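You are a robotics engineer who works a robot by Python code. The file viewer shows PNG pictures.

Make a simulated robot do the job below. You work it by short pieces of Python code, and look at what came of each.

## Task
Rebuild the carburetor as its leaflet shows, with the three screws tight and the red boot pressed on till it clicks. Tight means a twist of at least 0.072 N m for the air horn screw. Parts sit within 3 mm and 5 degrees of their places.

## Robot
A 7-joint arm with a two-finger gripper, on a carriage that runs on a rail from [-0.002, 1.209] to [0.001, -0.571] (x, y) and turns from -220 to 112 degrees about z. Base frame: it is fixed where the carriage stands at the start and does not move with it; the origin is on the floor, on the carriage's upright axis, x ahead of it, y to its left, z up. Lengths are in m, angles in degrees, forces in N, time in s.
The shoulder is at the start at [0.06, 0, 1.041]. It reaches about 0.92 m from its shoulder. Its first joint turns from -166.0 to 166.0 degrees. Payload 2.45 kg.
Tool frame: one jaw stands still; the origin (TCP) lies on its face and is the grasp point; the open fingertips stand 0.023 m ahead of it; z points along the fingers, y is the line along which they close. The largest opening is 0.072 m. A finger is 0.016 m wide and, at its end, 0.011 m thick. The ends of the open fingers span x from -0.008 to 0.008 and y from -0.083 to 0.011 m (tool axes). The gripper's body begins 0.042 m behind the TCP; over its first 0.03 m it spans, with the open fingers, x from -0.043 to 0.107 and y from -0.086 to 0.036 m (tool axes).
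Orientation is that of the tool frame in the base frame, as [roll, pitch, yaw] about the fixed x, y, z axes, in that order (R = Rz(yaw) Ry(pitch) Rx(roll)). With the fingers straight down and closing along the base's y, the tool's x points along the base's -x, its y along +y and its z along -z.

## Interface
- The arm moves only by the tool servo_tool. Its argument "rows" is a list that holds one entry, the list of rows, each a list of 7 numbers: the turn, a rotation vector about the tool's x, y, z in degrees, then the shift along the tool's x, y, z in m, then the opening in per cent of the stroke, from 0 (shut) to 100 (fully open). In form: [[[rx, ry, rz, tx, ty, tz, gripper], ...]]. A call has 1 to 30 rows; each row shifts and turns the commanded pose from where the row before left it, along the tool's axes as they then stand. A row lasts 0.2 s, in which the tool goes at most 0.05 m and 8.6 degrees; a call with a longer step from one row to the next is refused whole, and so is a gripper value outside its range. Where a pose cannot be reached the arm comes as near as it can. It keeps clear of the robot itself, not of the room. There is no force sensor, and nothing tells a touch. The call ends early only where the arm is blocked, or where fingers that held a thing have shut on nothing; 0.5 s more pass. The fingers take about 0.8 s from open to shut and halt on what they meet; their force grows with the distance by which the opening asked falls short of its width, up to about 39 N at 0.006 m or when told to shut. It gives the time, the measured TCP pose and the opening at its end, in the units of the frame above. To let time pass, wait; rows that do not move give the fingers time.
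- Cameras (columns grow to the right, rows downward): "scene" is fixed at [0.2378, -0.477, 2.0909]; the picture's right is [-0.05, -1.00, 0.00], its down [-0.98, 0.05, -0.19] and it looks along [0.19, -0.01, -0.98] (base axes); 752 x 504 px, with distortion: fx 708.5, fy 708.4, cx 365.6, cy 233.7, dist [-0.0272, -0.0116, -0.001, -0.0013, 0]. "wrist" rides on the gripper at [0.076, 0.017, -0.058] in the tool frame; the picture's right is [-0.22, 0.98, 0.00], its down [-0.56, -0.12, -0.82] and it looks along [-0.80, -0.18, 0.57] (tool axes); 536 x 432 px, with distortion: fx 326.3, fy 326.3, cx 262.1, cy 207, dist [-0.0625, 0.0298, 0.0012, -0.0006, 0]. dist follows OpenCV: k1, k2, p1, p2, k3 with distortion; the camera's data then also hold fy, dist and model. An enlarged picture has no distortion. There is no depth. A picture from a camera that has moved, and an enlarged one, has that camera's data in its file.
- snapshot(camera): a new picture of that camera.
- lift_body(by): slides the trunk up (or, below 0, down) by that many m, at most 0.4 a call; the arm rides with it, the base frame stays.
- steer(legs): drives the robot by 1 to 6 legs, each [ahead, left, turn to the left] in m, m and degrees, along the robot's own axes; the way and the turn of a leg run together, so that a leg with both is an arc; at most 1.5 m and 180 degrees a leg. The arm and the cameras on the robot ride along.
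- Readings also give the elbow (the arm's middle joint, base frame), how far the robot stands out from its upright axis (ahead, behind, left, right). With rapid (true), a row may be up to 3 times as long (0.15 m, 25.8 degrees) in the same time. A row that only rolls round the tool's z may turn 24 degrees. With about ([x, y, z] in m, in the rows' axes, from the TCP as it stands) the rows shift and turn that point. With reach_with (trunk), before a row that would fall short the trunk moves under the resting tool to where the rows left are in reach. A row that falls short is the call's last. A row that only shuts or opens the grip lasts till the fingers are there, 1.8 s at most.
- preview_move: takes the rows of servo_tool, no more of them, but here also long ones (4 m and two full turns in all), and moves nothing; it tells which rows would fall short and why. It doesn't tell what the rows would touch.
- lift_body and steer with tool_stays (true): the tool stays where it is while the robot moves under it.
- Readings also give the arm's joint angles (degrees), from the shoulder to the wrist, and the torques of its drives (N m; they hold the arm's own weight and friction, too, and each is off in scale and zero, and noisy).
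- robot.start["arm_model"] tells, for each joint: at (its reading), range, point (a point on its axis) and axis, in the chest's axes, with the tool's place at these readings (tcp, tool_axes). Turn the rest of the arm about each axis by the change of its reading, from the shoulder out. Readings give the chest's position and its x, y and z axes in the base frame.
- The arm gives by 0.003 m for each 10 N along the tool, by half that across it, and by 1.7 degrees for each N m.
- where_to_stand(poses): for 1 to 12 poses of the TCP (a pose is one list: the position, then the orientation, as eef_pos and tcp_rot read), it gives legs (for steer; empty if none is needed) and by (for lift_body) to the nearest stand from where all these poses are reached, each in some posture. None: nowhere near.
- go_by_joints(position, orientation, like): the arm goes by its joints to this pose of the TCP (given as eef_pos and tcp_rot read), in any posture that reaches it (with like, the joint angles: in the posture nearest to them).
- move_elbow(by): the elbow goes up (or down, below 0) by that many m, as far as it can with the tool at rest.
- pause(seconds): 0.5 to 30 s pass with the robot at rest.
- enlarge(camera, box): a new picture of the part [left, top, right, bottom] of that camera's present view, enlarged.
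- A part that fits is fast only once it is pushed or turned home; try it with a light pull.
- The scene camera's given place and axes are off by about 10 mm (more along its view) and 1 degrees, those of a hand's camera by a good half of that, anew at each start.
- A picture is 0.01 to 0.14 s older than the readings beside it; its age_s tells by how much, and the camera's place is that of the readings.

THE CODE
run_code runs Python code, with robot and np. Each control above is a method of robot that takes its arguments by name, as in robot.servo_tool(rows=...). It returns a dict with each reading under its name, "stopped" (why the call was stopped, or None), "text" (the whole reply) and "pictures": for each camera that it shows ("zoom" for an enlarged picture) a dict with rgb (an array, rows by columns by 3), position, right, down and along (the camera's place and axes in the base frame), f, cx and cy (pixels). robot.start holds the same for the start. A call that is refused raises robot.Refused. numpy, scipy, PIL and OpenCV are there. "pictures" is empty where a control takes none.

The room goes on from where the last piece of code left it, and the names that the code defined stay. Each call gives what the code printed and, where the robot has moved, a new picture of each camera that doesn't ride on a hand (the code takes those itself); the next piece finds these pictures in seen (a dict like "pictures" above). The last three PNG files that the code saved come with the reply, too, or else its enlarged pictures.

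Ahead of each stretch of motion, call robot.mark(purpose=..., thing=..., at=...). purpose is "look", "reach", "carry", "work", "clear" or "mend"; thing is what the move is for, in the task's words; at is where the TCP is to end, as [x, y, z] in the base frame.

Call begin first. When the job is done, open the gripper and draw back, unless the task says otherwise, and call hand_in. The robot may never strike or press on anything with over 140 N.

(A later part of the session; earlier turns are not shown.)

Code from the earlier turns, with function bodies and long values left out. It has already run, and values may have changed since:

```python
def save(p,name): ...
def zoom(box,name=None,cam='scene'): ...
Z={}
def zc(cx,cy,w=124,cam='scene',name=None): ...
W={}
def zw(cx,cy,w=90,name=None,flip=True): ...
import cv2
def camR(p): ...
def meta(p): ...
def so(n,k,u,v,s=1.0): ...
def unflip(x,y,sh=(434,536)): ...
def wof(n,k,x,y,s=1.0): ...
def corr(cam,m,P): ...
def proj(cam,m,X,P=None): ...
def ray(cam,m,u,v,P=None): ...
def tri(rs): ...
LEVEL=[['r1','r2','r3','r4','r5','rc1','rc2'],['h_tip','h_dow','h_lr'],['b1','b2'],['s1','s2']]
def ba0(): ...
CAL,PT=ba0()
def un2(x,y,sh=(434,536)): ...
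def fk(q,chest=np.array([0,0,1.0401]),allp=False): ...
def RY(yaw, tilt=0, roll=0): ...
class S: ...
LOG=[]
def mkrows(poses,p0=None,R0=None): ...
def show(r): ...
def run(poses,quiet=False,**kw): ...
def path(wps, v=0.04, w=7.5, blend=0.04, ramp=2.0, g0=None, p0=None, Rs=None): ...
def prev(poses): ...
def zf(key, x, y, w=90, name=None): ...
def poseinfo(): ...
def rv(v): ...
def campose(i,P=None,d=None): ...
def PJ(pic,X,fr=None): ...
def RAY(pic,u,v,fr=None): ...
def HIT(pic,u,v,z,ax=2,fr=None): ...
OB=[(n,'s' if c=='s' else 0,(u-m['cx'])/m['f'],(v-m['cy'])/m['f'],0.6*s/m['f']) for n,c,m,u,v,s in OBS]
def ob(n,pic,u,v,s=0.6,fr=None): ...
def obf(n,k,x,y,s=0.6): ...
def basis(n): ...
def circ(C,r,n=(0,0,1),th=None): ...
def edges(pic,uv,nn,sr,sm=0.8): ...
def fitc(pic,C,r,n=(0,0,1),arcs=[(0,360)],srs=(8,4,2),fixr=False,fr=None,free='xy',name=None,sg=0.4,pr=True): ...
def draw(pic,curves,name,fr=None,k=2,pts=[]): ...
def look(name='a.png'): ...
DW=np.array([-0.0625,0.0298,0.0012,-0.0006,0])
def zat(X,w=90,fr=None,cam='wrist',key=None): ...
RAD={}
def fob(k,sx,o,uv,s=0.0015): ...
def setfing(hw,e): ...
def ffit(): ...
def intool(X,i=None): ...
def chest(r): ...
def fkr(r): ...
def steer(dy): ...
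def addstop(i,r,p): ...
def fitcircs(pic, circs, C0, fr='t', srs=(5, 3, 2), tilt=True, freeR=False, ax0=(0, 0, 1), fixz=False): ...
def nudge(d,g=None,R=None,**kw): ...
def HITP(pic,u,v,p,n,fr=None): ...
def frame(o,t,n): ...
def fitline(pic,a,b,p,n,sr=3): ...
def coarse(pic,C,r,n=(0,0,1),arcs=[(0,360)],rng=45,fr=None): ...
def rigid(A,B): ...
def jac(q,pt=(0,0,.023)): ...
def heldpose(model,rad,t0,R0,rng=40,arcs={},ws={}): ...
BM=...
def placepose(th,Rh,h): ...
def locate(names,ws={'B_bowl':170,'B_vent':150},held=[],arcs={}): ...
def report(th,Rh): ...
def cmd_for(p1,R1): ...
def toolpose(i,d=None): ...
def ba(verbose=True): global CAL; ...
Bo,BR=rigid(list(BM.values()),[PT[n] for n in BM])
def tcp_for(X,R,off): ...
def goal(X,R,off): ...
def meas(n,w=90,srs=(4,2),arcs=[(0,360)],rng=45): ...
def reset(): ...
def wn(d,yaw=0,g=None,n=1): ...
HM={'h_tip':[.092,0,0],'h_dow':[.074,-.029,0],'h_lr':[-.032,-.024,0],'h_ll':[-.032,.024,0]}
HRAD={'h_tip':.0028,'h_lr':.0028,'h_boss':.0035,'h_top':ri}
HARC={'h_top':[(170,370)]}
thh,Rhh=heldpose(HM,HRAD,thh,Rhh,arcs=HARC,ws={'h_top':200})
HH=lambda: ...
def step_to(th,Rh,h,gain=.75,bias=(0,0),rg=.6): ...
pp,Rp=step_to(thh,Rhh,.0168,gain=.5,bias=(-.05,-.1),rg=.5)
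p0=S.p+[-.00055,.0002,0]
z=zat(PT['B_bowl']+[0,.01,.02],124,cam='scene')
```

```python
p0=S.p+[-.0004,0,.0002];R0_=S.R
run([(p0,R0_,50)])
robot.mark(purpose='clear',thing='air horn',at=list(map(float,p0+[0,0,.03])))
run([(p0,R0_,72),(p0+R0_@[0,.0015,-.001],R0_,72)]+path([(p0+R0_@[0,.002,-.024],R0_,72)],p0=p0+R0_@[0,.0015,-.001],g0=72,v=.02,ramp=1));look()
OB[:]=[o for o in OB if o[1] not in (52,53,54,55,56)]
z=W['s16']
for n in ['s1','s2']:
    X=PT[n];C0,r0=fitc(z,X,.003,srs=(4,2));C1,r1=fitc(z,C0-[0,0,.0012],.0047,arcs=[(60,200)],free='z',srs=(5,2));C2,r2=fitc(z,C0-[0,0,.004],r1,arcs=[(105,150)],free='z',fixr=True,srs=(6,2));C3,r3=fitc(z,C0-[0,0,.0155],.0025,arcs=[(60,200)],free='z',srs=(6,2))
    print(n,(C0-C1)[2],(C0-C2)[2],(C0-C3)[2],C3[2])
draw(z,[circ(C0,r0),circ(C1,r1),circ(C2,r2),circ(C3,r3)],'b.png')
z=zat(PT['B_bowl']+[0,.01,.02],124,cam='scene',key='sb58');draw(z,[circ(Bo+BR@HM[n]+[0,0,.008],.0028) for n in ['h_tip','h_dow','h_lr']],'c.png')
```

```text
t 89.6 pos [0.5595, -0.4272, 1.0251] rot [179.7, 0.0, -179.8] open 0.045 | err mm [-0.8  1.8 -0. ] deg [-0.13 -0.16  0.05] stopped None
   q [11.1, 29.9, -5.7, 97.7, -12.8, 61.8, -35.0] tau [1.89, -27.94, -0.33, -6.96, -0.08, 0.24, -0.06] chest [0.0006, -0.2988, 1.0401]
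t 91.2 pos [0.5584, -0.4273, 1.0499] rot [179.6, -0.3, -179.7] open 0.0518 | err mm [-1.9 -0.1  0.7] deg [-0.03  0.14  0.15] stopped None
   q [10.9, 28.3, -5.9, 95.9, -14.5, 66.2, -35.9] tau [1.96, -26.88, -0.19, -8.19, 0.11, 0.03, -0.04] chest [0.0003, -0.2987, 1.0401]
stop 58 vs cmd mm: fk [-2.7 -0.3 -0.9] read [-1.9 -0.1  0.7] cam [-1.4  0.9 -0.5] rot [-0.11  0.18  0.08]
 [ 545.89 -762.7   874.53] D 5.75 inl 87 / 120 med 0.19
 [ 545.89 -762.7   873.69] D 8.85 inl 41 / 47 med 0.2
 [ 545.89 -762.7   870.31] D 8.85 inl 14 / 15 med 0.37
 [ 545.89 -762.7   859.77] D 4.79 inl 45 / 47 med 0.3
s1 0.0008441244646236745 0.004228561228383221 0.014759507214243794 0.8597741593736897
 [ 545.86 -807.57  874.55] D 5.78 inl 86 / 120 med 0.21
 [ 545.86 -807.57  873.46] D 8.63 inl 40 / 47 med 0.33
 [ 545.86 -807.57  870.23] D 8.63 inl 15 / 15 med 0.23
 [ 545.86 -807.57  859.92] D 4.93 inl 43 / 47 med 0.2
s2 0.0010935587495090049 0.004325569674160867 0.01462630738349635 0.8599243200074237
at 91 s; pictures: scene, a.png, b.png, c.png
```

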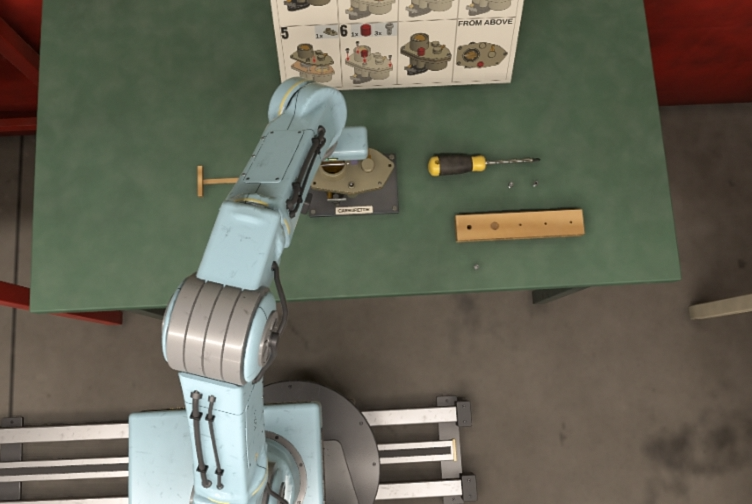

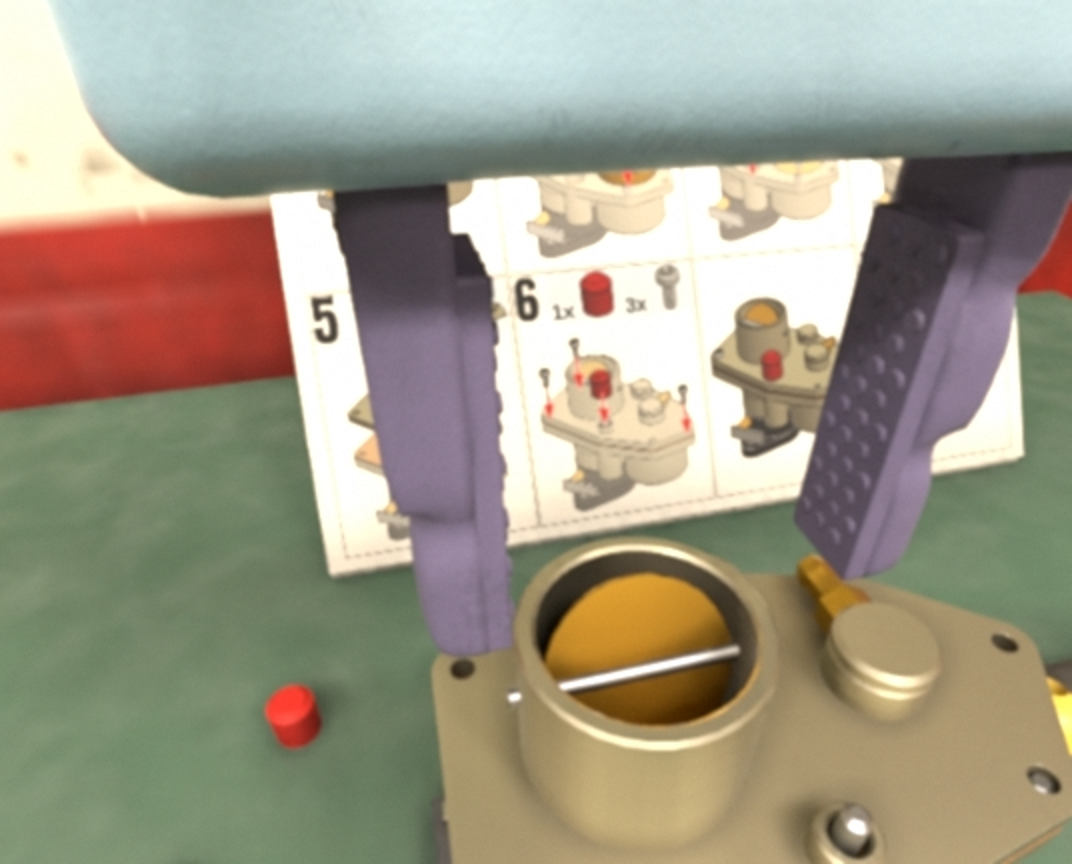

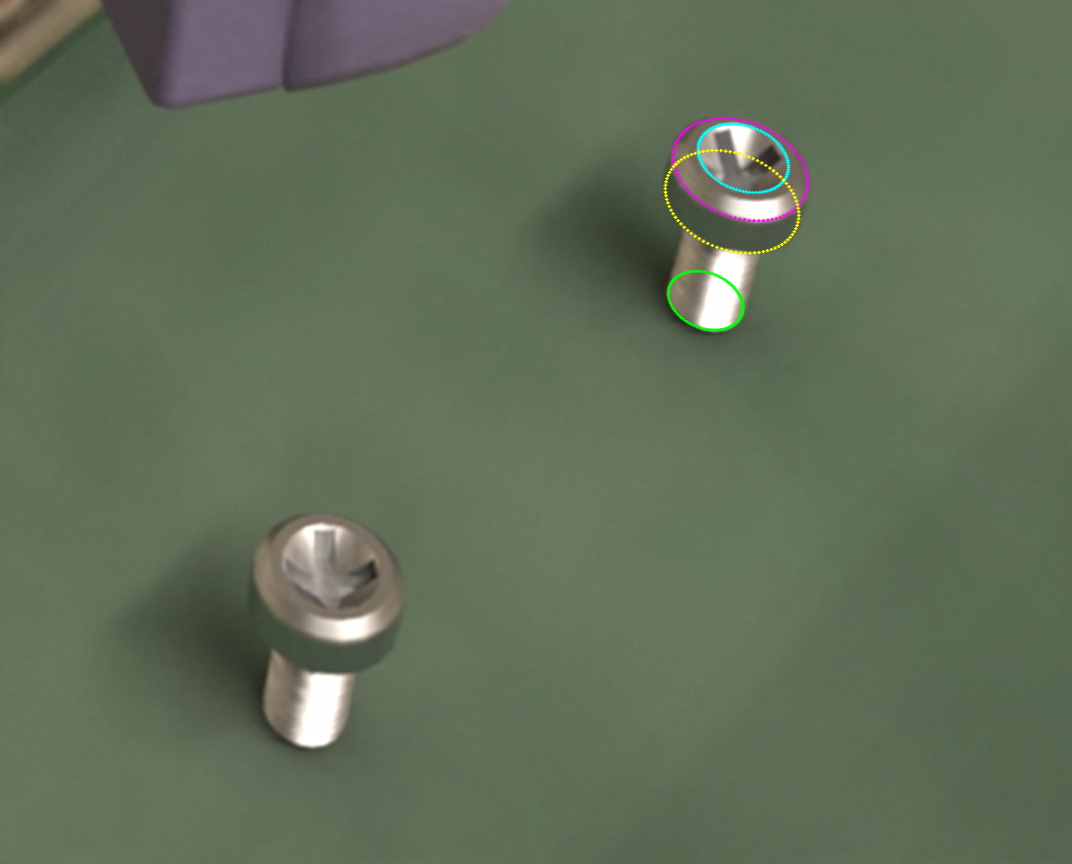

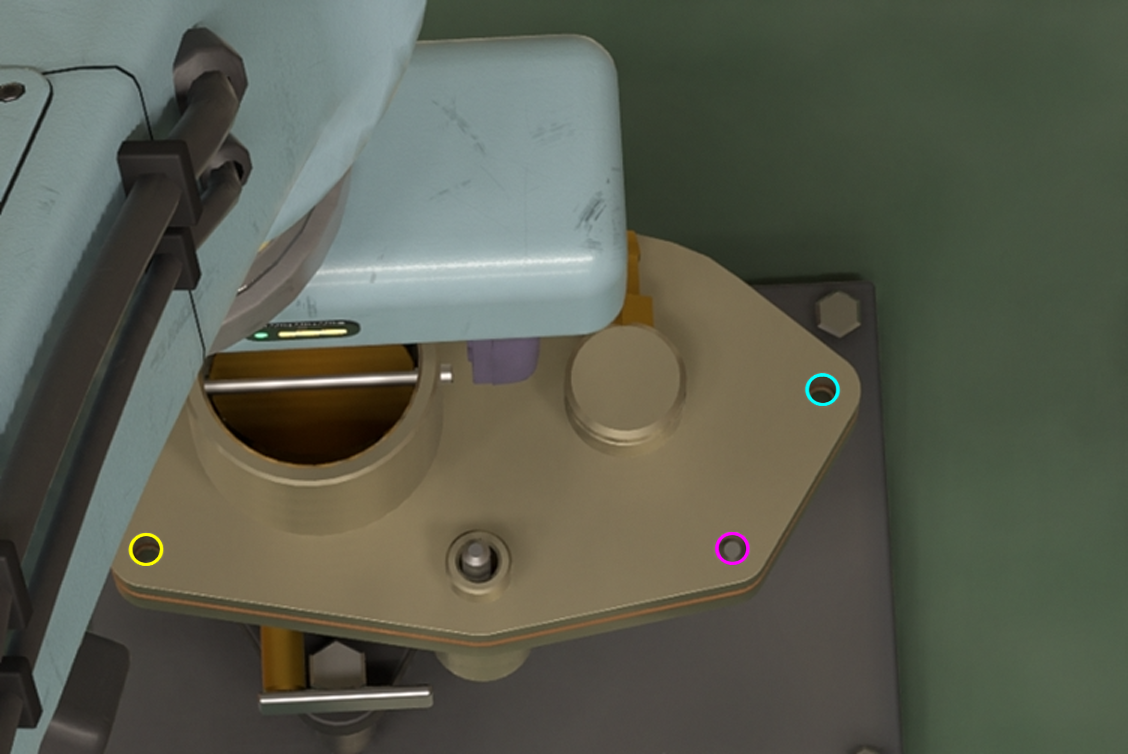

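```python
for n,k in [('H_tip','h_tip'),('H_dow','h_dow'),('H_ln','h_lr'),('H_lf','h_ll')]: PT[n]=Bo+BR@HM[k]+[0,0,.008];RAD[n]=(.00283,(0,0,1))
LEVEL.append(['H_tip','H_dow','H_ln','H_lf'])
for n in ['H_tip','H_dow','H_lf','boot','B_dowtop']: meas(n)
Rg=RY(250);pg=tcp_for(PT['s1'],Rg,[-.0016,-.0045-.002,.0195])+[.001,0,.0005]
ps=path([([.55,-.60,1.04],RY(222),45),(pg+[0,.015,.06],Rg,25),(pg+[0,0,.016],Rg,25)]);prev(ps+[(pg,Rg,25)]);print(np.array([x[0] for x in ps]))
robot.mark(purpose='reach',thing='first screw',at=list(map(float,pg)))
run(ps+[ps[-1]]);look()
z=zat(PT['B_bowl']+[0,.02,0],124,cam='scene',key='sb59')
for n in LEVEL[-1]: fitc(z,PT[n],.00283,srs=(3,2),name=n)
z=zat(PT['s1']-[0,0,.005],key='s59');draw(z,[circ(PT['s1'],.0029)],'b.png')
```

```text
H_tip [ 560.71 -543.79  976.22] D 5.71 inl 120 / 120 med 0.24
H_dow [ 531.6  -525.71  976.21] D 5.75 inl 120 / 120 med 0.23
H_lf [ 584.81 -419.27  976.21] D 5.72 inl 120 / 120 med 0.24
boot [ 660.   -350.99  878.26] D 12.02 inl 86 / 120 med 0.1
B_dowtop [ 531.62 -525.74  975.3 ] D 3.05 inl 114 / 120 med 0.21
every row is in reach
[[ 0.5597 -0.4375  1.0486]
 [ 0.5585 -0.4581  1.0475]
 [ 0.5566 -0.489   1.0459]
 [ 0.5548 -0.5198  1.0443]
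 [ 0.5529 -0.5507  1.0426]
 [ 0.5511 -0.5817  1.0402]
 [ 0.5492 -0.6142  1.0302]
 [ 0.5471 -0.6482  1.0117]
 [ 0.5451 -0.6826  0.9915]
 [ 0.5431 -0.7169  0.9714]
 [ 0.5415 -0.7461  0.947 ]
 [ 0.5414 -0.7563  0.9231]
 [ 0.5414 -0.7606  0.9105]]
t 94.2 pos [0.5414, -0.7609, 0.9106] rot [179.9, 0.0, -109.8] open 0.0181 | err mm [ 0.  -0.3  0.1] deg [0.03 0.09 0.2 ] stopped None
   q [48.3, 59.0, 8.7, 60.8, -28.5, 71.7, -129.2] tau [1.8, -39.03, 0.93, -8.54, 0.32, -0.09, 0.04] chest [0.0005, -0.2988, 1.0401]
stop 59 vs cmd mm: fk [-0.7 -0.8 -0.7] read [ 0.  -0.3  0.1] cam [ 0.1 -0.7 -1.5] rot [0.09 0.18 0.2 ]
H_tip [ 560.86 -542.93  976.22] D 5.64 inl 120 / 120 med 0.05
H_dow [ 531.83 -524.96  976.21] D 5.7 inl 120 / 120 med 0.06
H_ln [ 536.75 -418.94  976.2 ] D 5.66 inl 120 / 120 med 0.02
H_lf [ 584.68 -418.88  976.21] D 5.67 inl 120 / 120 med 0.04
at 94 s; pictures: scene, a.png, b.png
```

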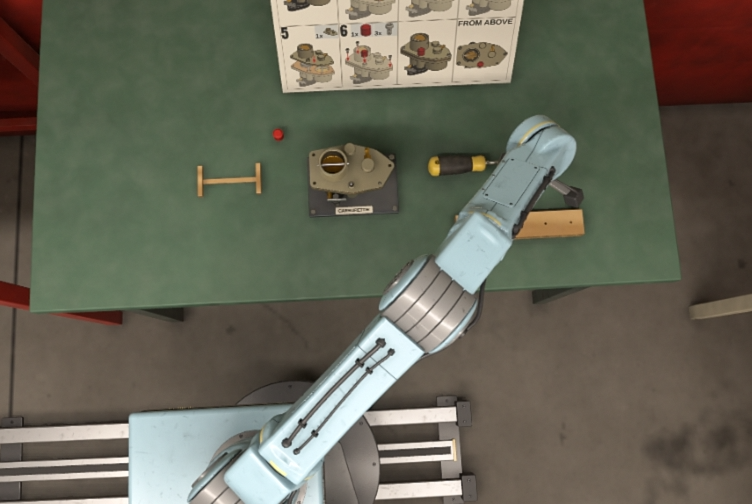

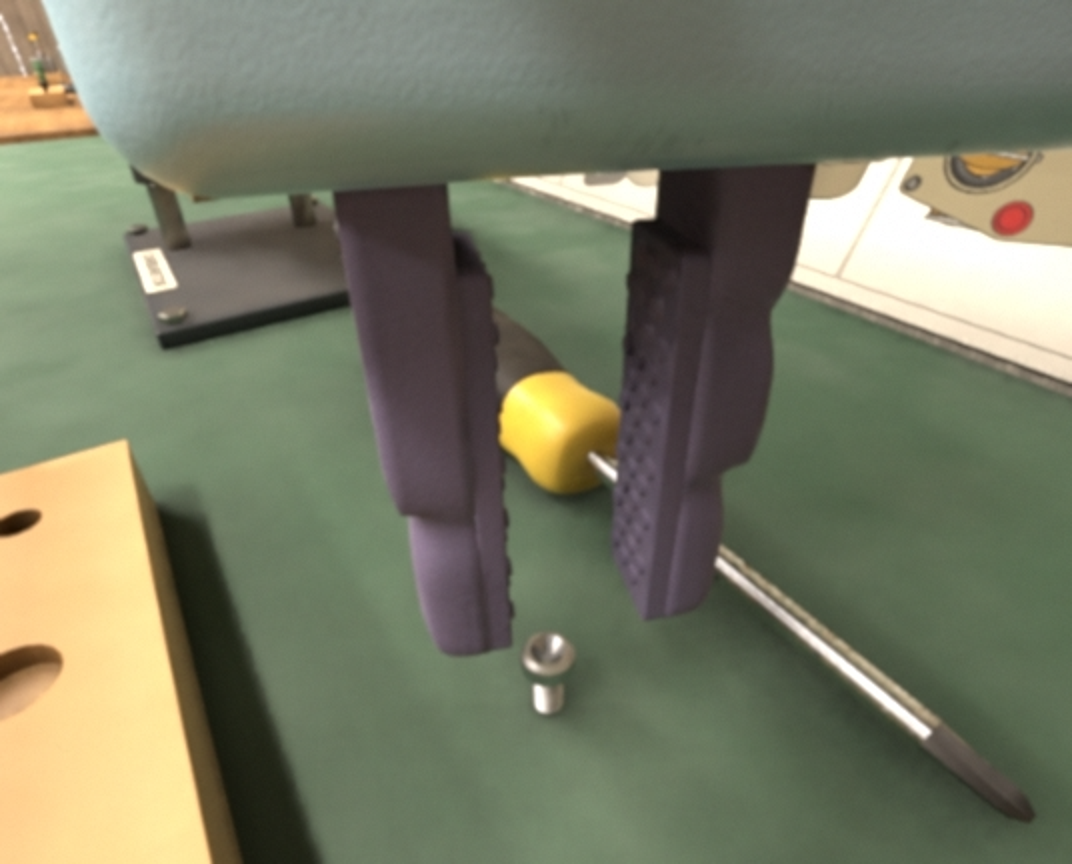

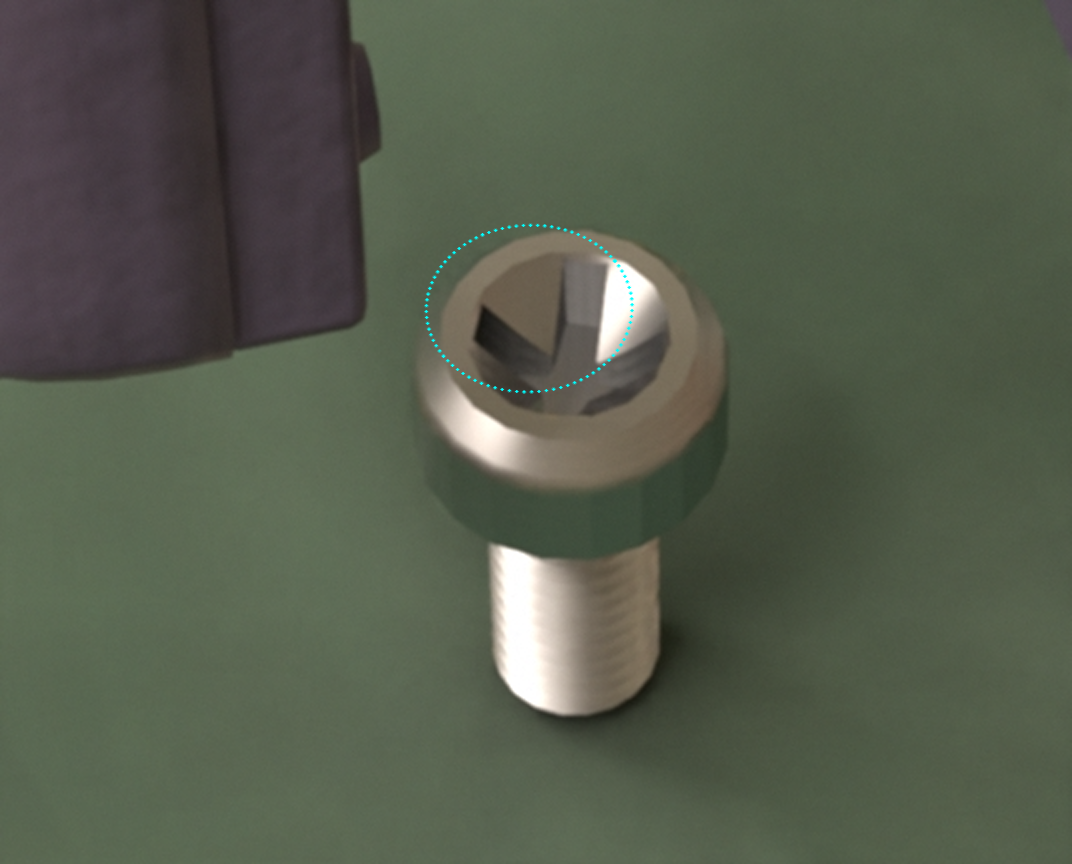

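```python
z=W['s59'];C0,r0=fitc(z,HIT(z,*unflip(572,333),PT['s1'][2]),.00275,srs=(4,2),name='s1',sg=.8)
C,r=fitc(Z['rack'],PT['r1'],.0043,srs=(3,2),name='r1');RAD['r1']=(r,(0,0,1));meas('r1',arcs=[(-80,100)])
zz=zat(PT['b2'],key='b259');draw(zz,[PT['b2']],'c.png')
zz=zat(PT['d_tip'],key='dt59');draw(zz,[PT['d_tip']],'a.png')
ba();Bo,BR=rigid(list(BM.values()),[PT[n] for n in BM])
for n in LEVEL[-1]: print(n,(PT[n]-Bo)@BR*1e3)
C0=PT['s1'];print(C0,intool(C0)*1e3)
fitc(z,C0,.00275,srs=(3,2))
C1,r1=fitc(z,C0-[0,0,.001],.0044,arcs=[(190,330)],free='z',srs=(6,2));C2,r2=fitc(z,C0-[0,0,.004],r1,arcs=[(200,310)],free='z',srs=(6,2));C3,r3=fitc(z,C0-[0,0,.0148],.0025,arcs=[(180,330)],free='z',srs=(6,2))
print((C0-C1)[2],(C0-C2)[2],(C0-C3)[2],C3[2]);draw(z,[circ(C0,r0),circ(C1,r1),circ(C2,r2),circ(C3,r3)],'b.png')
```

```text
s1 [ 546.34 -763.94  874.53] D 5.66 inl 105 / 120 med 0.35
r1 [ 470.82 -681.03  878.3 ] D 8.92 inl 120 / 120 med 0.01
r1 [ 472.1  -682.58  878.3 ] D 8.92 inl 57 / 60 med 0.33
cost 52.1 n 227
CAL [ 0.0045  0.0033 -0.0016  0.0023  0.0052 -0.0016 -0.0063  0.0009  0.013  -0.0094 -0.0068  0.0157] AX [1.4805 0.7182 0.    ] [0.2246 0.1884]
mount [ 66.4746   8.4321 -51.2629]
 stop 44 [ 0.589  -0.394   0.1752] [-0.0446 -0.0036 -0.0579]
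 stop 50 [-0.0598  0.2985 -0.1119] [ 0.0086  0.026  -0.0245]
 stop 58 [ 0.259   0.3395 -0.4389] [-0.0028  0.0118  0.0387]
 stop 59 [-0.5648  0.1453  0.4913] [-0.0002  0.0016  0.0272]
rigid res mm [0.03 0.03 0.01 0.04 0.07 0.07 0.03]
H_tip [92.0346 -0.0218  7.9973]
H_dow [ 74.0106 -29.0221   7.9976]
H_ln [-31.9913 -24.057    7.9626]
H_lf [-32.014   24.0142   8.0088]
[ 0.5463 -0.7629  0.8738] [-1.6539 -6.9132 36.5985]
 [ 546.25 -762.9   873.85] D 5.74 inl 103 / 120 med 0.34
 [ 546.25 -762.89  872.72] D 8.8 inl 25 / 47 med 0.52
 [ 546.25 -762.89  869.71] D 9.08 inl 33 / 37 med 0.22
 [ 546.25 -762.89  859.37] D 5.17 inl 50 / 50 med 0.08
0.0011293832356498168 0.004131485564088266 0.014479454322452345 0.8593669936542856
at 94 s; pictures: c.png, a.png, b.png
```

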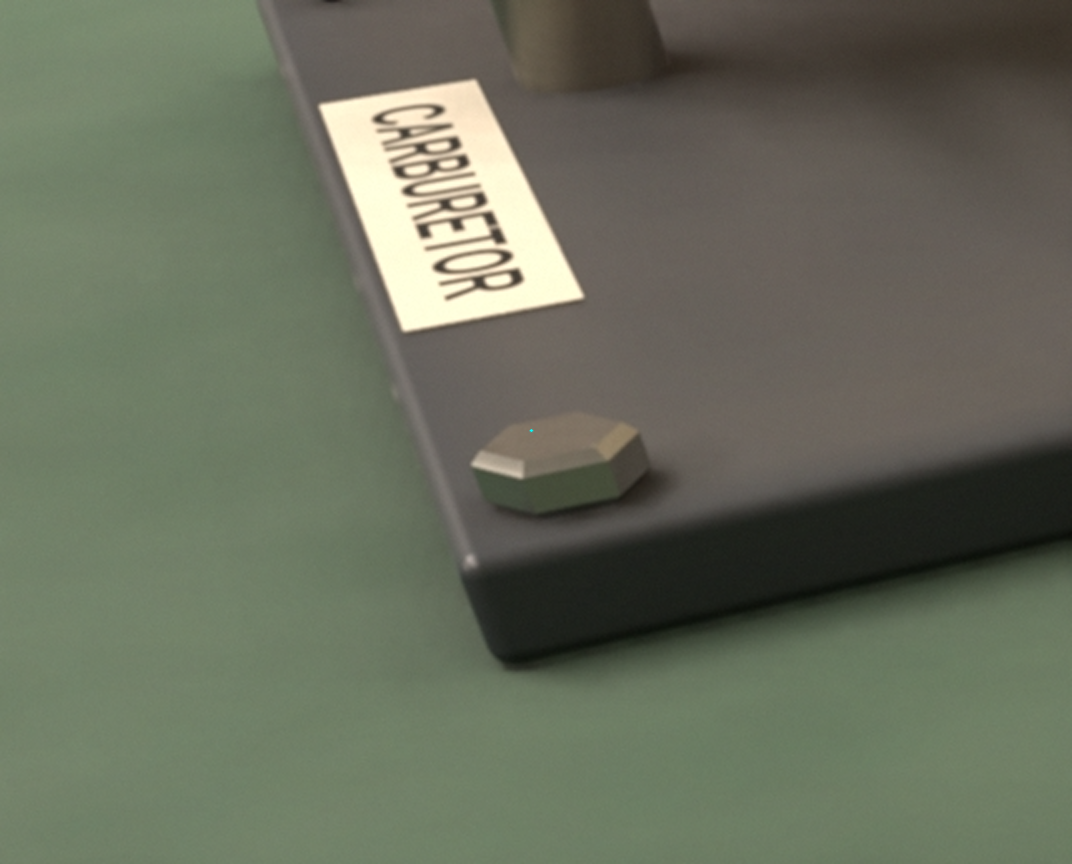

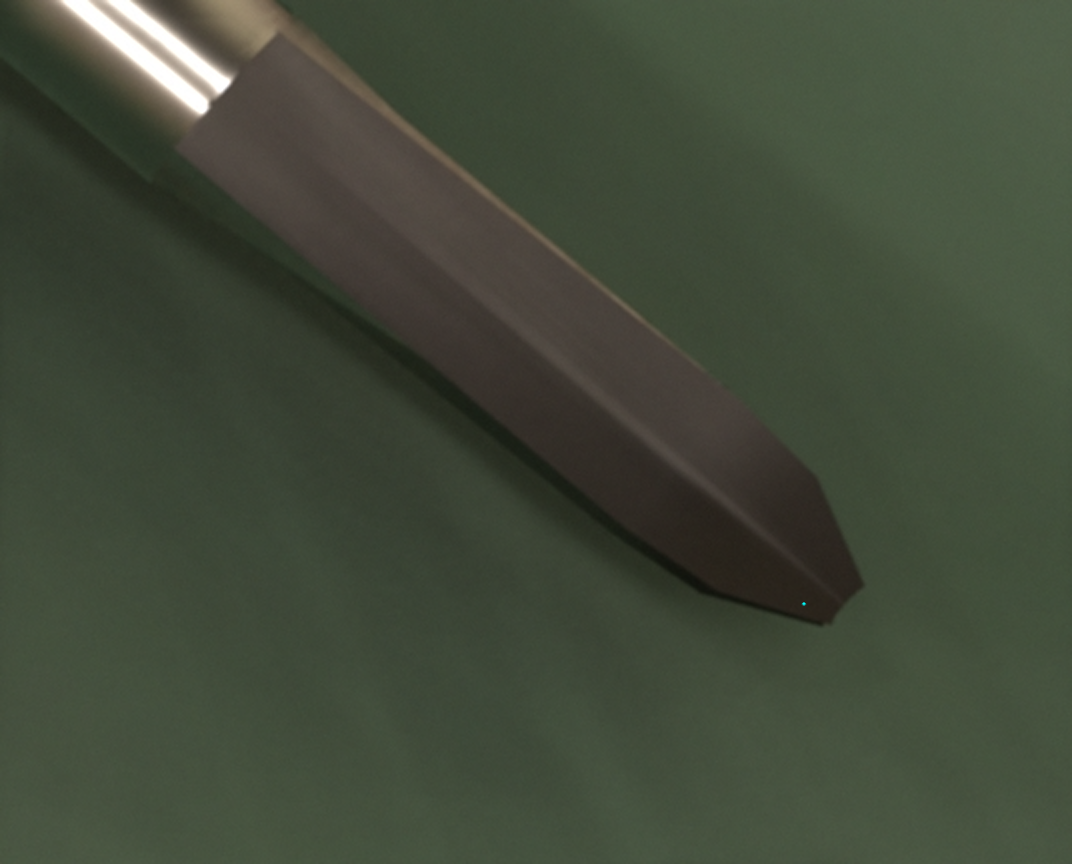

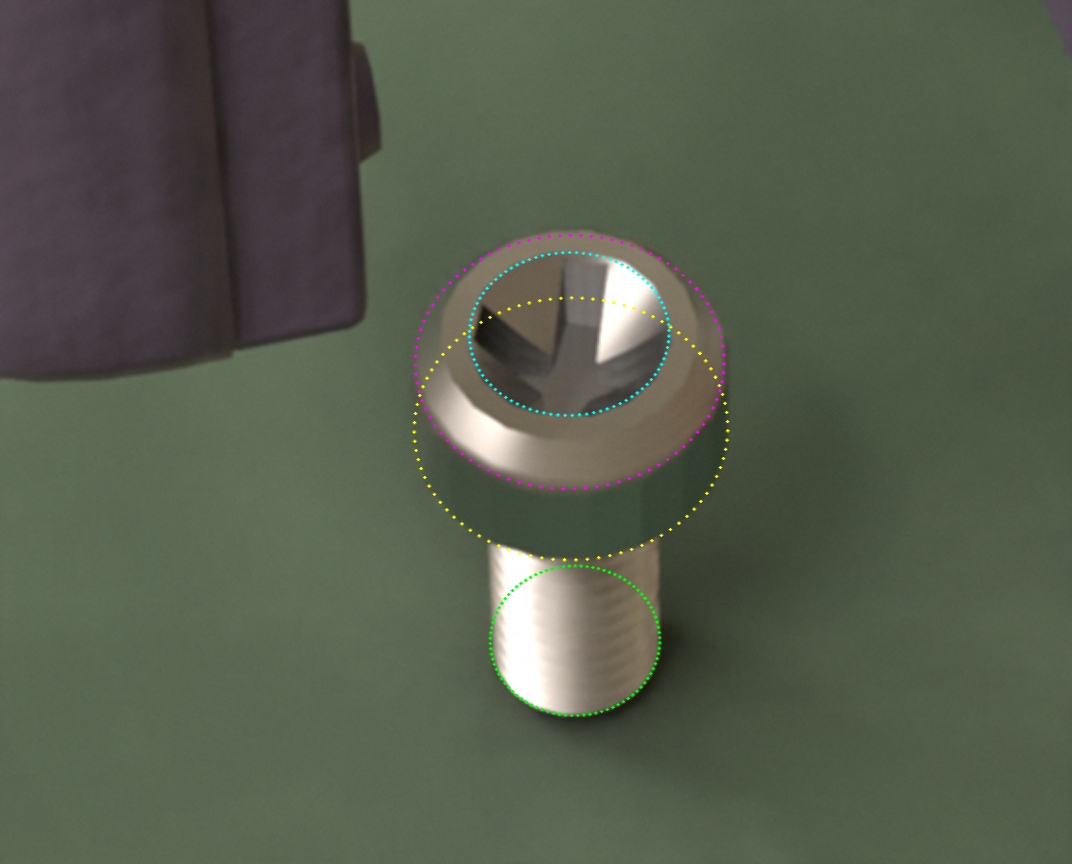

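```python
def headfit(ztop,guess=(-.0015,-.005),name='a.png',rng=45):
    C=np.array([guess[0],guess[1],ztop]);z=zat(C+[0,0,.004],90,'t');C=coarse(z,C,.00283,rng=rng,fr='t');C,r=fitc(z,C,.00283,srs=(3,2),fr='t',fixr=True)
    if name: draw(z,[circ(C,r)[::3],circ(C+[0,0,.0041],.0045)[::3],circ(C+[0,0,.0145],.00255)[::3]],name,'t')
    W['head%d'%len(LOG)]=z
    return C,z
pg=goal(PT['s1'],Rg,[-.0015,-.0045-.0012,.0195])
run(path([(pg+[0,0,.008],Rg,25),(pg,Rg,22)],v=.008,ramp=1)+[(pg,Rg,22)]);look(None);C,z=headfit(.0195,(-.0015,-.0057))
```

```text
t 95.2 pos [0.5409, -0.7616, 0.8936] rot [179.9, 0.0, -109.8] open 0.0155 | err mm [-1.6 -0.8  0.2] deg [0.03 0.09 0.2 ] stopped None
   q [48.3, 60.3, 8.7, 61.3, -28.1, 69.6, -128.3] tau [2.14, -38.84, 1.01, -8.25, 0.26, -0.1, 0.03] chest [0.0005, -0.2987, 1.0401]
stop 60 vs cmd mm: fk [-1.9 -0.1 -1.3] read [-1.6 -0.8  0.2] cam [-1.4  0.5 -0.2] rot [0.07 0.17 0.2 ]
 [-1.37 -6.34 19.5 ] D 5.66 inl 98 / 120 med 0.34
at 95 s; pictures: scene, a.png
```

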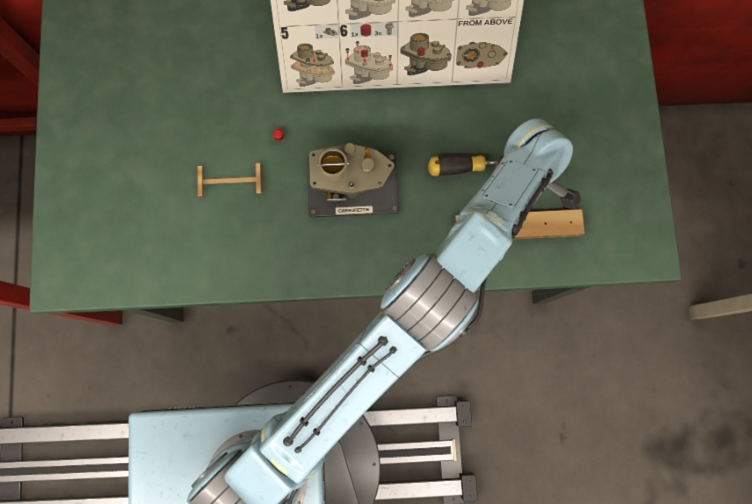

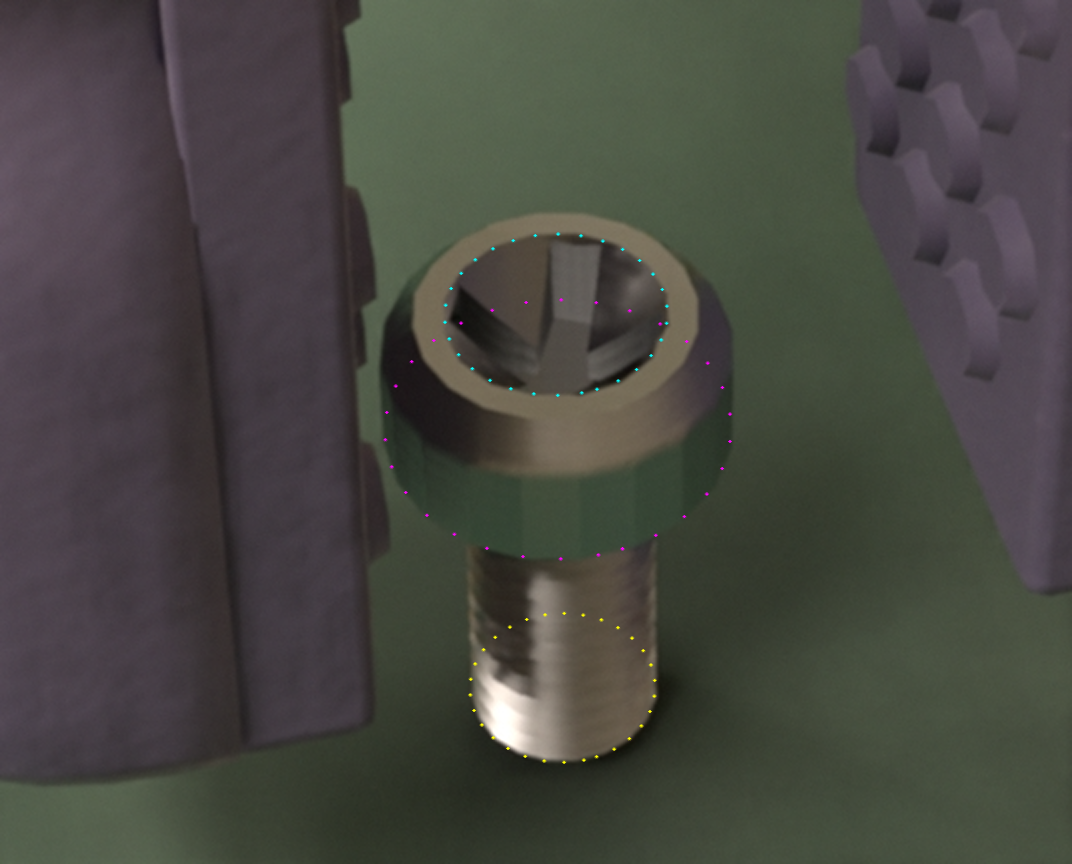

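```python
p0=S.p+Rg@[0,-.0011,0];run([(p0,Rg,22),(p0,Rg,22),(p0,Rg,0)]);look(None);C,z=headfit(.0195,(-.0015,-.0045))
```

```text
t 96.3 pos [0.5418, -0.7599, 0.894] rot [179.9, 0.0, -109.8] open 0.0077 | err mm [-1.7  1.3  0.6] deg [0.03 0.09 0.2 ] stopped None
   q [48.2, 60.4, 8.7, 61.0, -28.1, 69.8, -128.3] tau [1.78, -38.72, 1.03, -8.58, 0.24, -0.04, -0.01] chest [0.0004, -0.2987, 1.0401]
stop 61 vs cmd mm: fk [-1.6  0.5 -0.8] read [-1.7  1.3  0.6] cam [-0.4 -0.7  0.6] rot [0.06 0.14 0.15]
 [-1.52 -4.71 19.5 ] D 5.66 inl 73 / 120 med 0.72
at 96 s; pictures: scene, a.png
```

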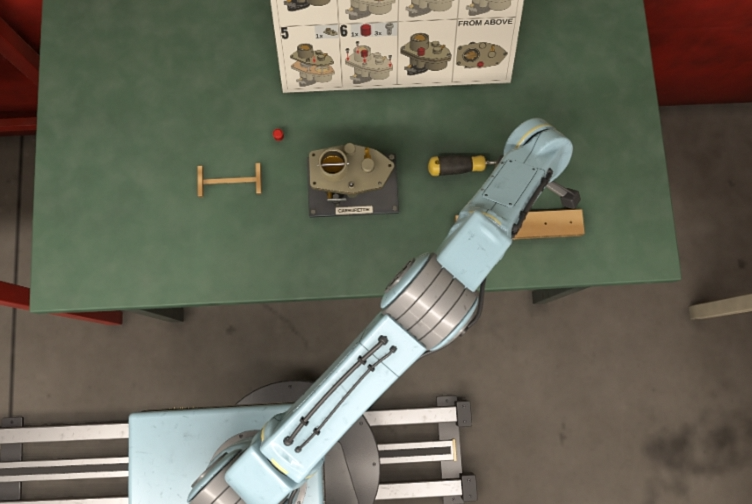

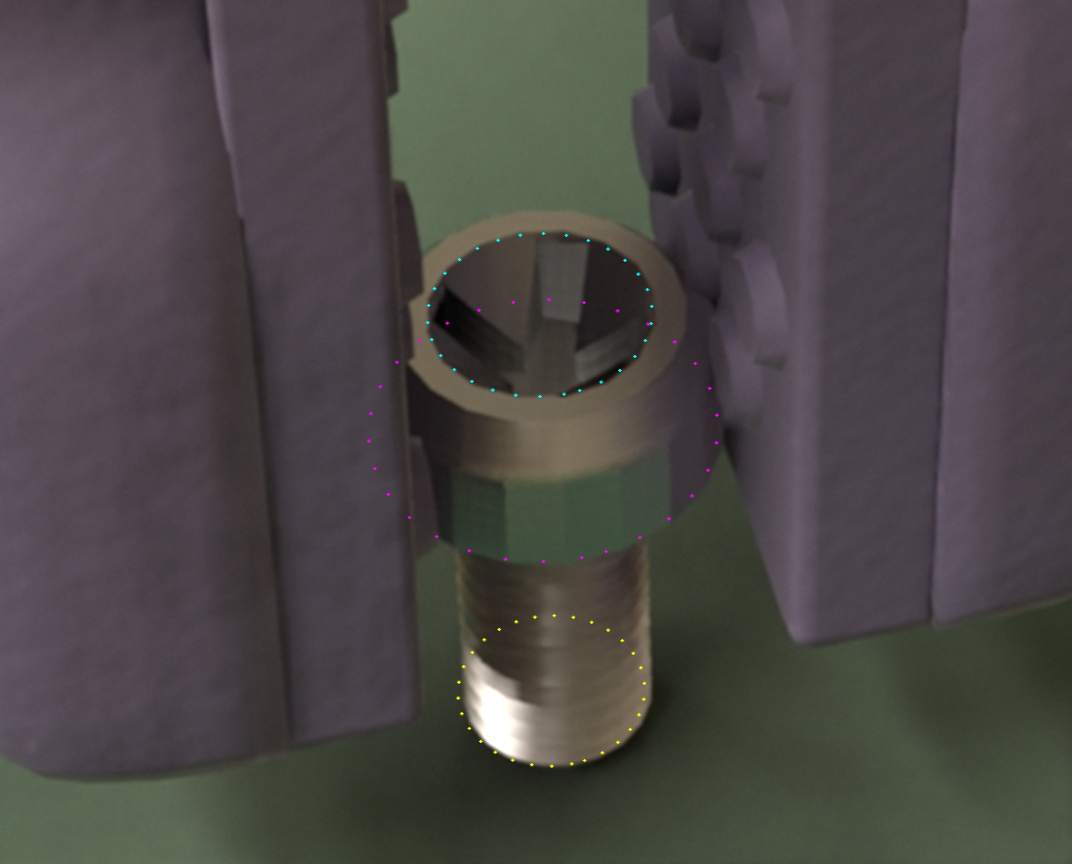

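```python
offs=np.array([-.0015,-.0047,.035]);Rp=RY(303);pp=tcp_for(PT['H_tip'],Rp,offs)+[.0012,.0003,.0003]
robot.mark(purpose='carry',thing='first screw',at=list(map(float,pp-[0,0,.008])))
ps=path([(S.p+[0,0,.045],RY(254),0),(pp+[-.005,-.07,.03],RY(292),0),(pp+[0,0,.022],Rp,0),(pp+[0,0,.003],Rp,0)]);prev(ps)
run(ps+[ps[-1]]);look();C,z=headfit(.0195,(-.0015,-.0047),'b.png')
Ct,rt=fitc(z,C+[0,0,.0145],.00255,arcs=[(-65,85)],fr='t',srs=(8,4,2))
locate(['H_tip','H_dow'],arcs={'H_tip':[(230,380)]});print(intool(PT['H_tip'])*1e3)
```

```text
every row is in reach
t 99.0 pos [0.5568, -0.5427, 1.0136] rot [179.8, -0.1, -57.0] open 0.0077 | err mm [-2.   2.1 -0.9] deg [-0.19  0.11 -0.  ] stopped None
   q [41.2, 37.0, 22.6, 89.8, -34.5, 66.4, -154.3] tau [2.07, -30.16, 1.91, -7.65, 0.34, -0.05, -0.02] chest [0.0004, -0.2987, 1.0401]
stop 62 vs cmd mm: fk [-2.9  2.1 -1.6] read [-2.   2.1 -0.9] cam [-2.2  3.1  0.2] rot [-0.18  0.16 -0.03]
 [-1.52 -4.73 19.5 ] D 5.66 inl 98 / 120 med 0.56
 [-1.45 -4.83 34.  ] D 5.02 inl 47 / 50 med 0.26
H_tip [ 560.94 -543.15  976.25] D 5.66 inl 48 / 50 med 0.2
H_dow [ 533.29 -525.66  976.24] D 8.36 inl 12 / 120 med 0.28
located: true-cmd mm [-0.91 -2.22  2.84] deg [-0.2   0.14  0.15] res [ 0.9 -2.4  3.7 -0.2 -0.2  2.2 -1.9  0.6  2.3 -0.6]
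[-1.8435 -4.9502 41.1162]
at 99 s; pictures: scene, a.png, b.png
```

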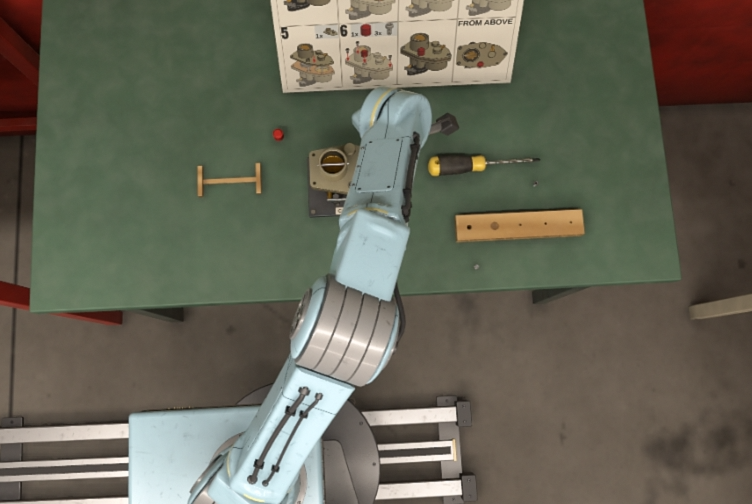

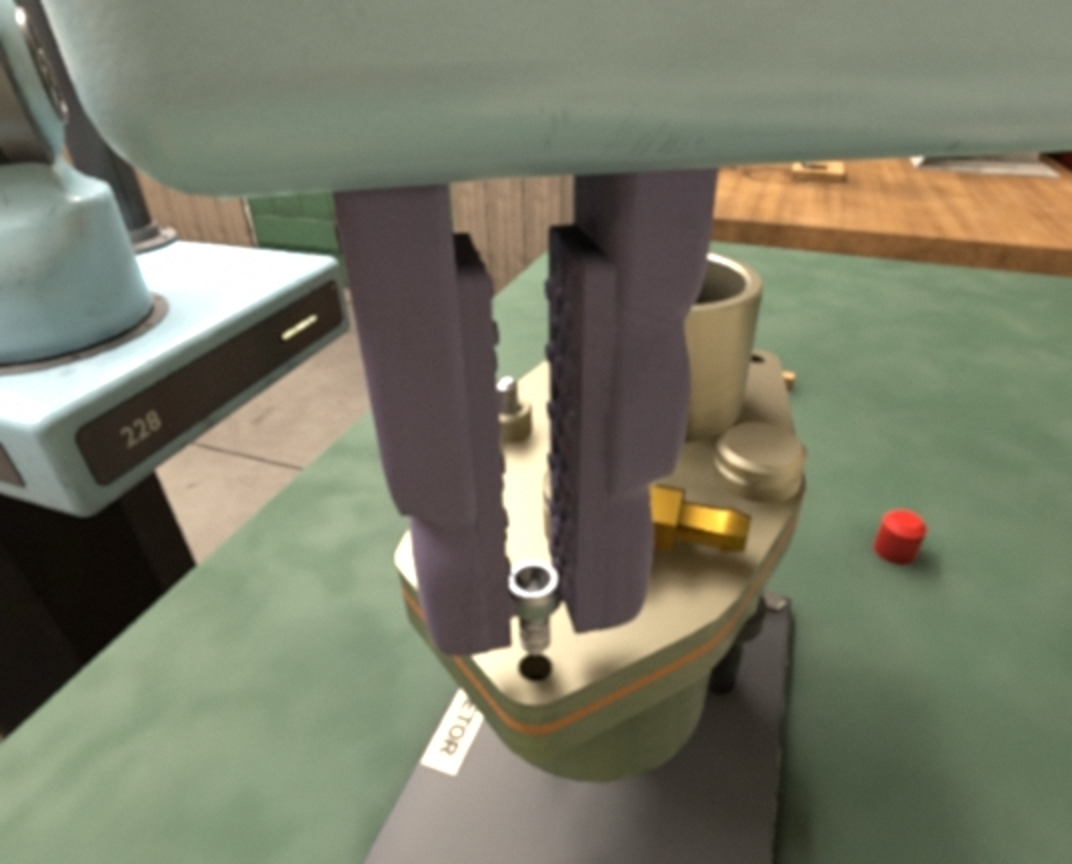

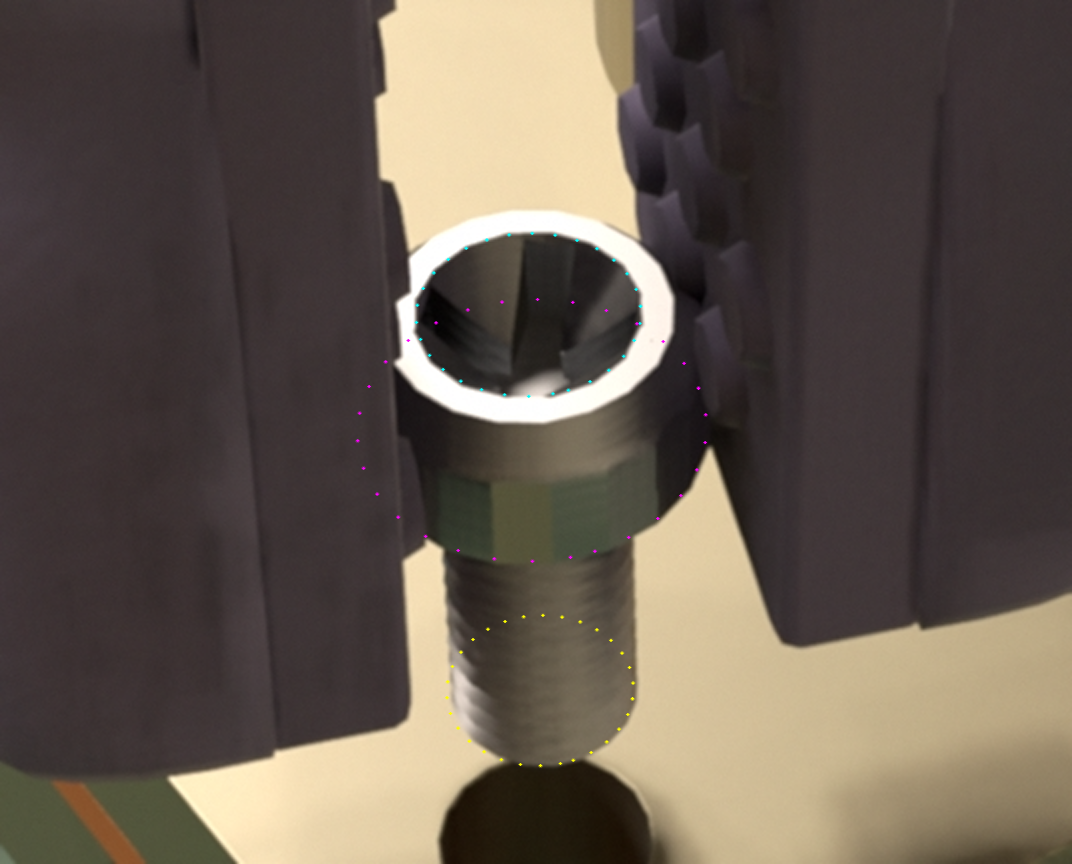

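```python
import io,contextlib,re
def inview(X,m=6):
    c,R=campose(len(LOG));x=(np.array(X,float)-c)@R
    if x[2]<=0 or abs(x[0]/x[2])>1 or abs(x[1]/x[2])>.8: return False
    u,v=cv2.projectPoints(x[None],np.zeros(3),np.zeros(3),np.array([[326.3,0,262.1],[0,326.3,207],[0,0,1]]),DW)[0].ravel();return m<u<536-m and m<v<335
def meas(n,w=90,srs=(4,2),arcs=[(0,360)],rng=55):
    if not inview(PT[n]): return None,None
    z=zat(PT[n],w,key=n+'_%d'%len(LOG));c,_=campose(len(LOG));rng=int(min(rng,z['f']*.0035/np.linalg.norm(PT[n]-c)));buf=io.StringIO()
    try:
        with contextlib.redirect_stdout(buf):
            C=coarse(z,PT[n],*RAD[n],arcs=arcs,rng=rng);C,r=fitc(z,C,*RAD[n],srs=srs,arcs=arcs,fixr=sum(b-a for a,b in arcs)<200)
        a,b=map(int,re.search(r'inl (\d+) / (\d+)',buf.getvalue()).groups());good=a>.55*b and abs(r/RAD[n][0]-1)<.06
    except Exception as e: good=False
    if good: ob(n,z,*PJ(z,C),z['f']*.0004);print(n,buf.getvalue().strip());return z,circ(C,r,RAD[n][1])
    return z,None
reset();locate(['H_tip','H_dow','H_lf','H_ln','boot']);print(intool(PT['H_tip'])*1e3)
```

```text
H_tip [ 560.88 -543.1   976.25] D 5.78 inl 112 / 120 med 0.24
H_lf [ 585.12 -418.94  976.26] D 5.47 inl 83 / 120 med 0.2
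boot [ 660.57 -350.74  878.29] D 12.04 inl 111 / 120 med 0.02
located: true-cmd mm [-1.86  0.46 -1.02] deg [-0.19  0.2   0.1 ] res [-0.   0.3 -0.1 -0.1  0.5  1.5 -0.3 -0.2  0.4  0.6  0.3 -0.4]
[ 0.9522 -4.2984 37.2651]
at 99 s; pictures: 486_zoom.png, 487_zoom.png, 488_zoom.png
```

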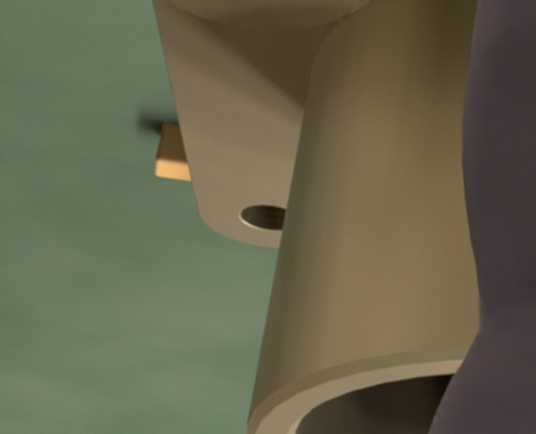

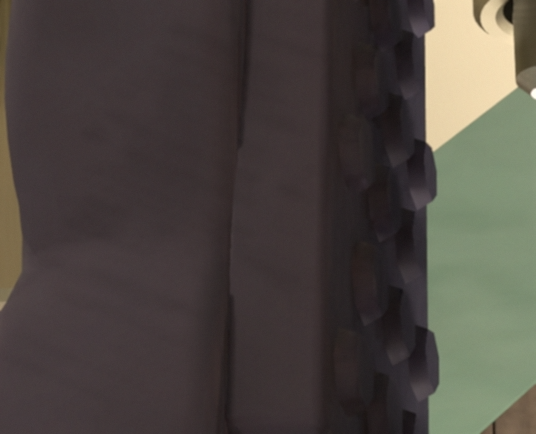

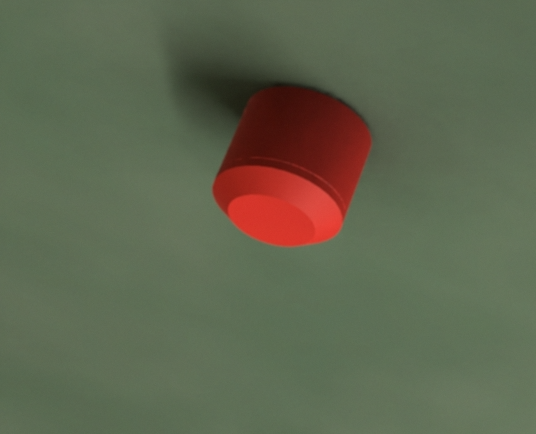

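```python
X=Bo+BR@[.028,.029,.008+.010];z=zat(X);Cj,rj=fitc(z,coarse(z,X,.008),.008,srs=(5,2));Cj2,_=fitc(W['sb59'],coarse(W['sb59'],X,rj,rng=6),rj,srs=(2,1.5));Xj,e=tri([RAY(z,*PJ(z,Cj)),RAY(W['sb59'],*PJ(W['sb59'],Cj2))]);print((Xj-Bo)@BR*1e3,e)
PT['jcap']=Xj;RAD['jcap']=(fitc(z,Xj,rj,srs=(3,2))[1],(0,0,1));draw(z,[circ(Xj,rj)],'b.png')
PT['fcap']=Bo+BR@[.056,0,.0211];RAD['fcap']=(.00978,(0,0,1))
LM=['H_dow','H_lf','H_ln','boot','jcap','fcap','r1','r3','r4','r5']
nudge([2.1,.4,1.4]);look(None);locate(LM+['H_tip'],arcs={'H_tip':[(235,375)]});print(intool(PT['H_tip'])*1e3)
z=zat(PT['H_tip']+[0,0,.005]);draw(z,[circ(PT['H_tip'],.00283)[::3]],'a.png')
```

```text
[ 588.81 -483.2   986.25] D 15.94 inl 29 / 120 med 0.48
 [ 590.49 -479.05  986.25] D 16.49 inl 52 / 120 med 0.29
[28.403  29.138  15.9208] [np.float64(0.001150859848349203), np.float64(0.00115085984834903)]
 [ 589.95 -478.88  984.17] D 15.95 inl 8 / 120 med 0.71
t 99.6 pos [0.5567, -0.5464, 1.0126] rot [179.8, -0.1, -57.1] open 0.0077 | err mm [-2.9  0.4 -0.5] deg [-0.19  0.11 -0.1 ] stopped None
   q [41.3, 37.3, 22.6, 89.3, -34.6, 66.5, -154.5] tau [1.4, -30.32, 1.78, -7.66, 0.29, -0.08, 0.05] chest [0.0004, -0.2987, 1.0401]
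stop 63 vs cmd mm: fk [-2.1  1.6 -0.6] read [-2.9  0.4 -0.5] cam [-2.   1.1 -1.2] rot [-0.19  0.15 -0.07]
H_lf [ 585.56 -418.66  976.26] D 5.43 inl 85 / 120 med 0.13
boot [ 660.83 -350.4   878.29] D 12.04 inl 111 / 120 med 0.01
H_tip [ 561.46 -542.69  976.25] D 5.66 inl 46 / 47 med 0.22
located: true-cmd mm [-2.12 -0.86 -0.57] deg [-0.19  0.17  0.02] res [-0.6 -0.2 -0.  -0.1  0.2  1.   0.4  0.4  0.1 -0.3 -0.2 -0.1]
[-2.1256 -5.6173 36.3073]
at 100 s; pictures: scene, b.png, a.png
```

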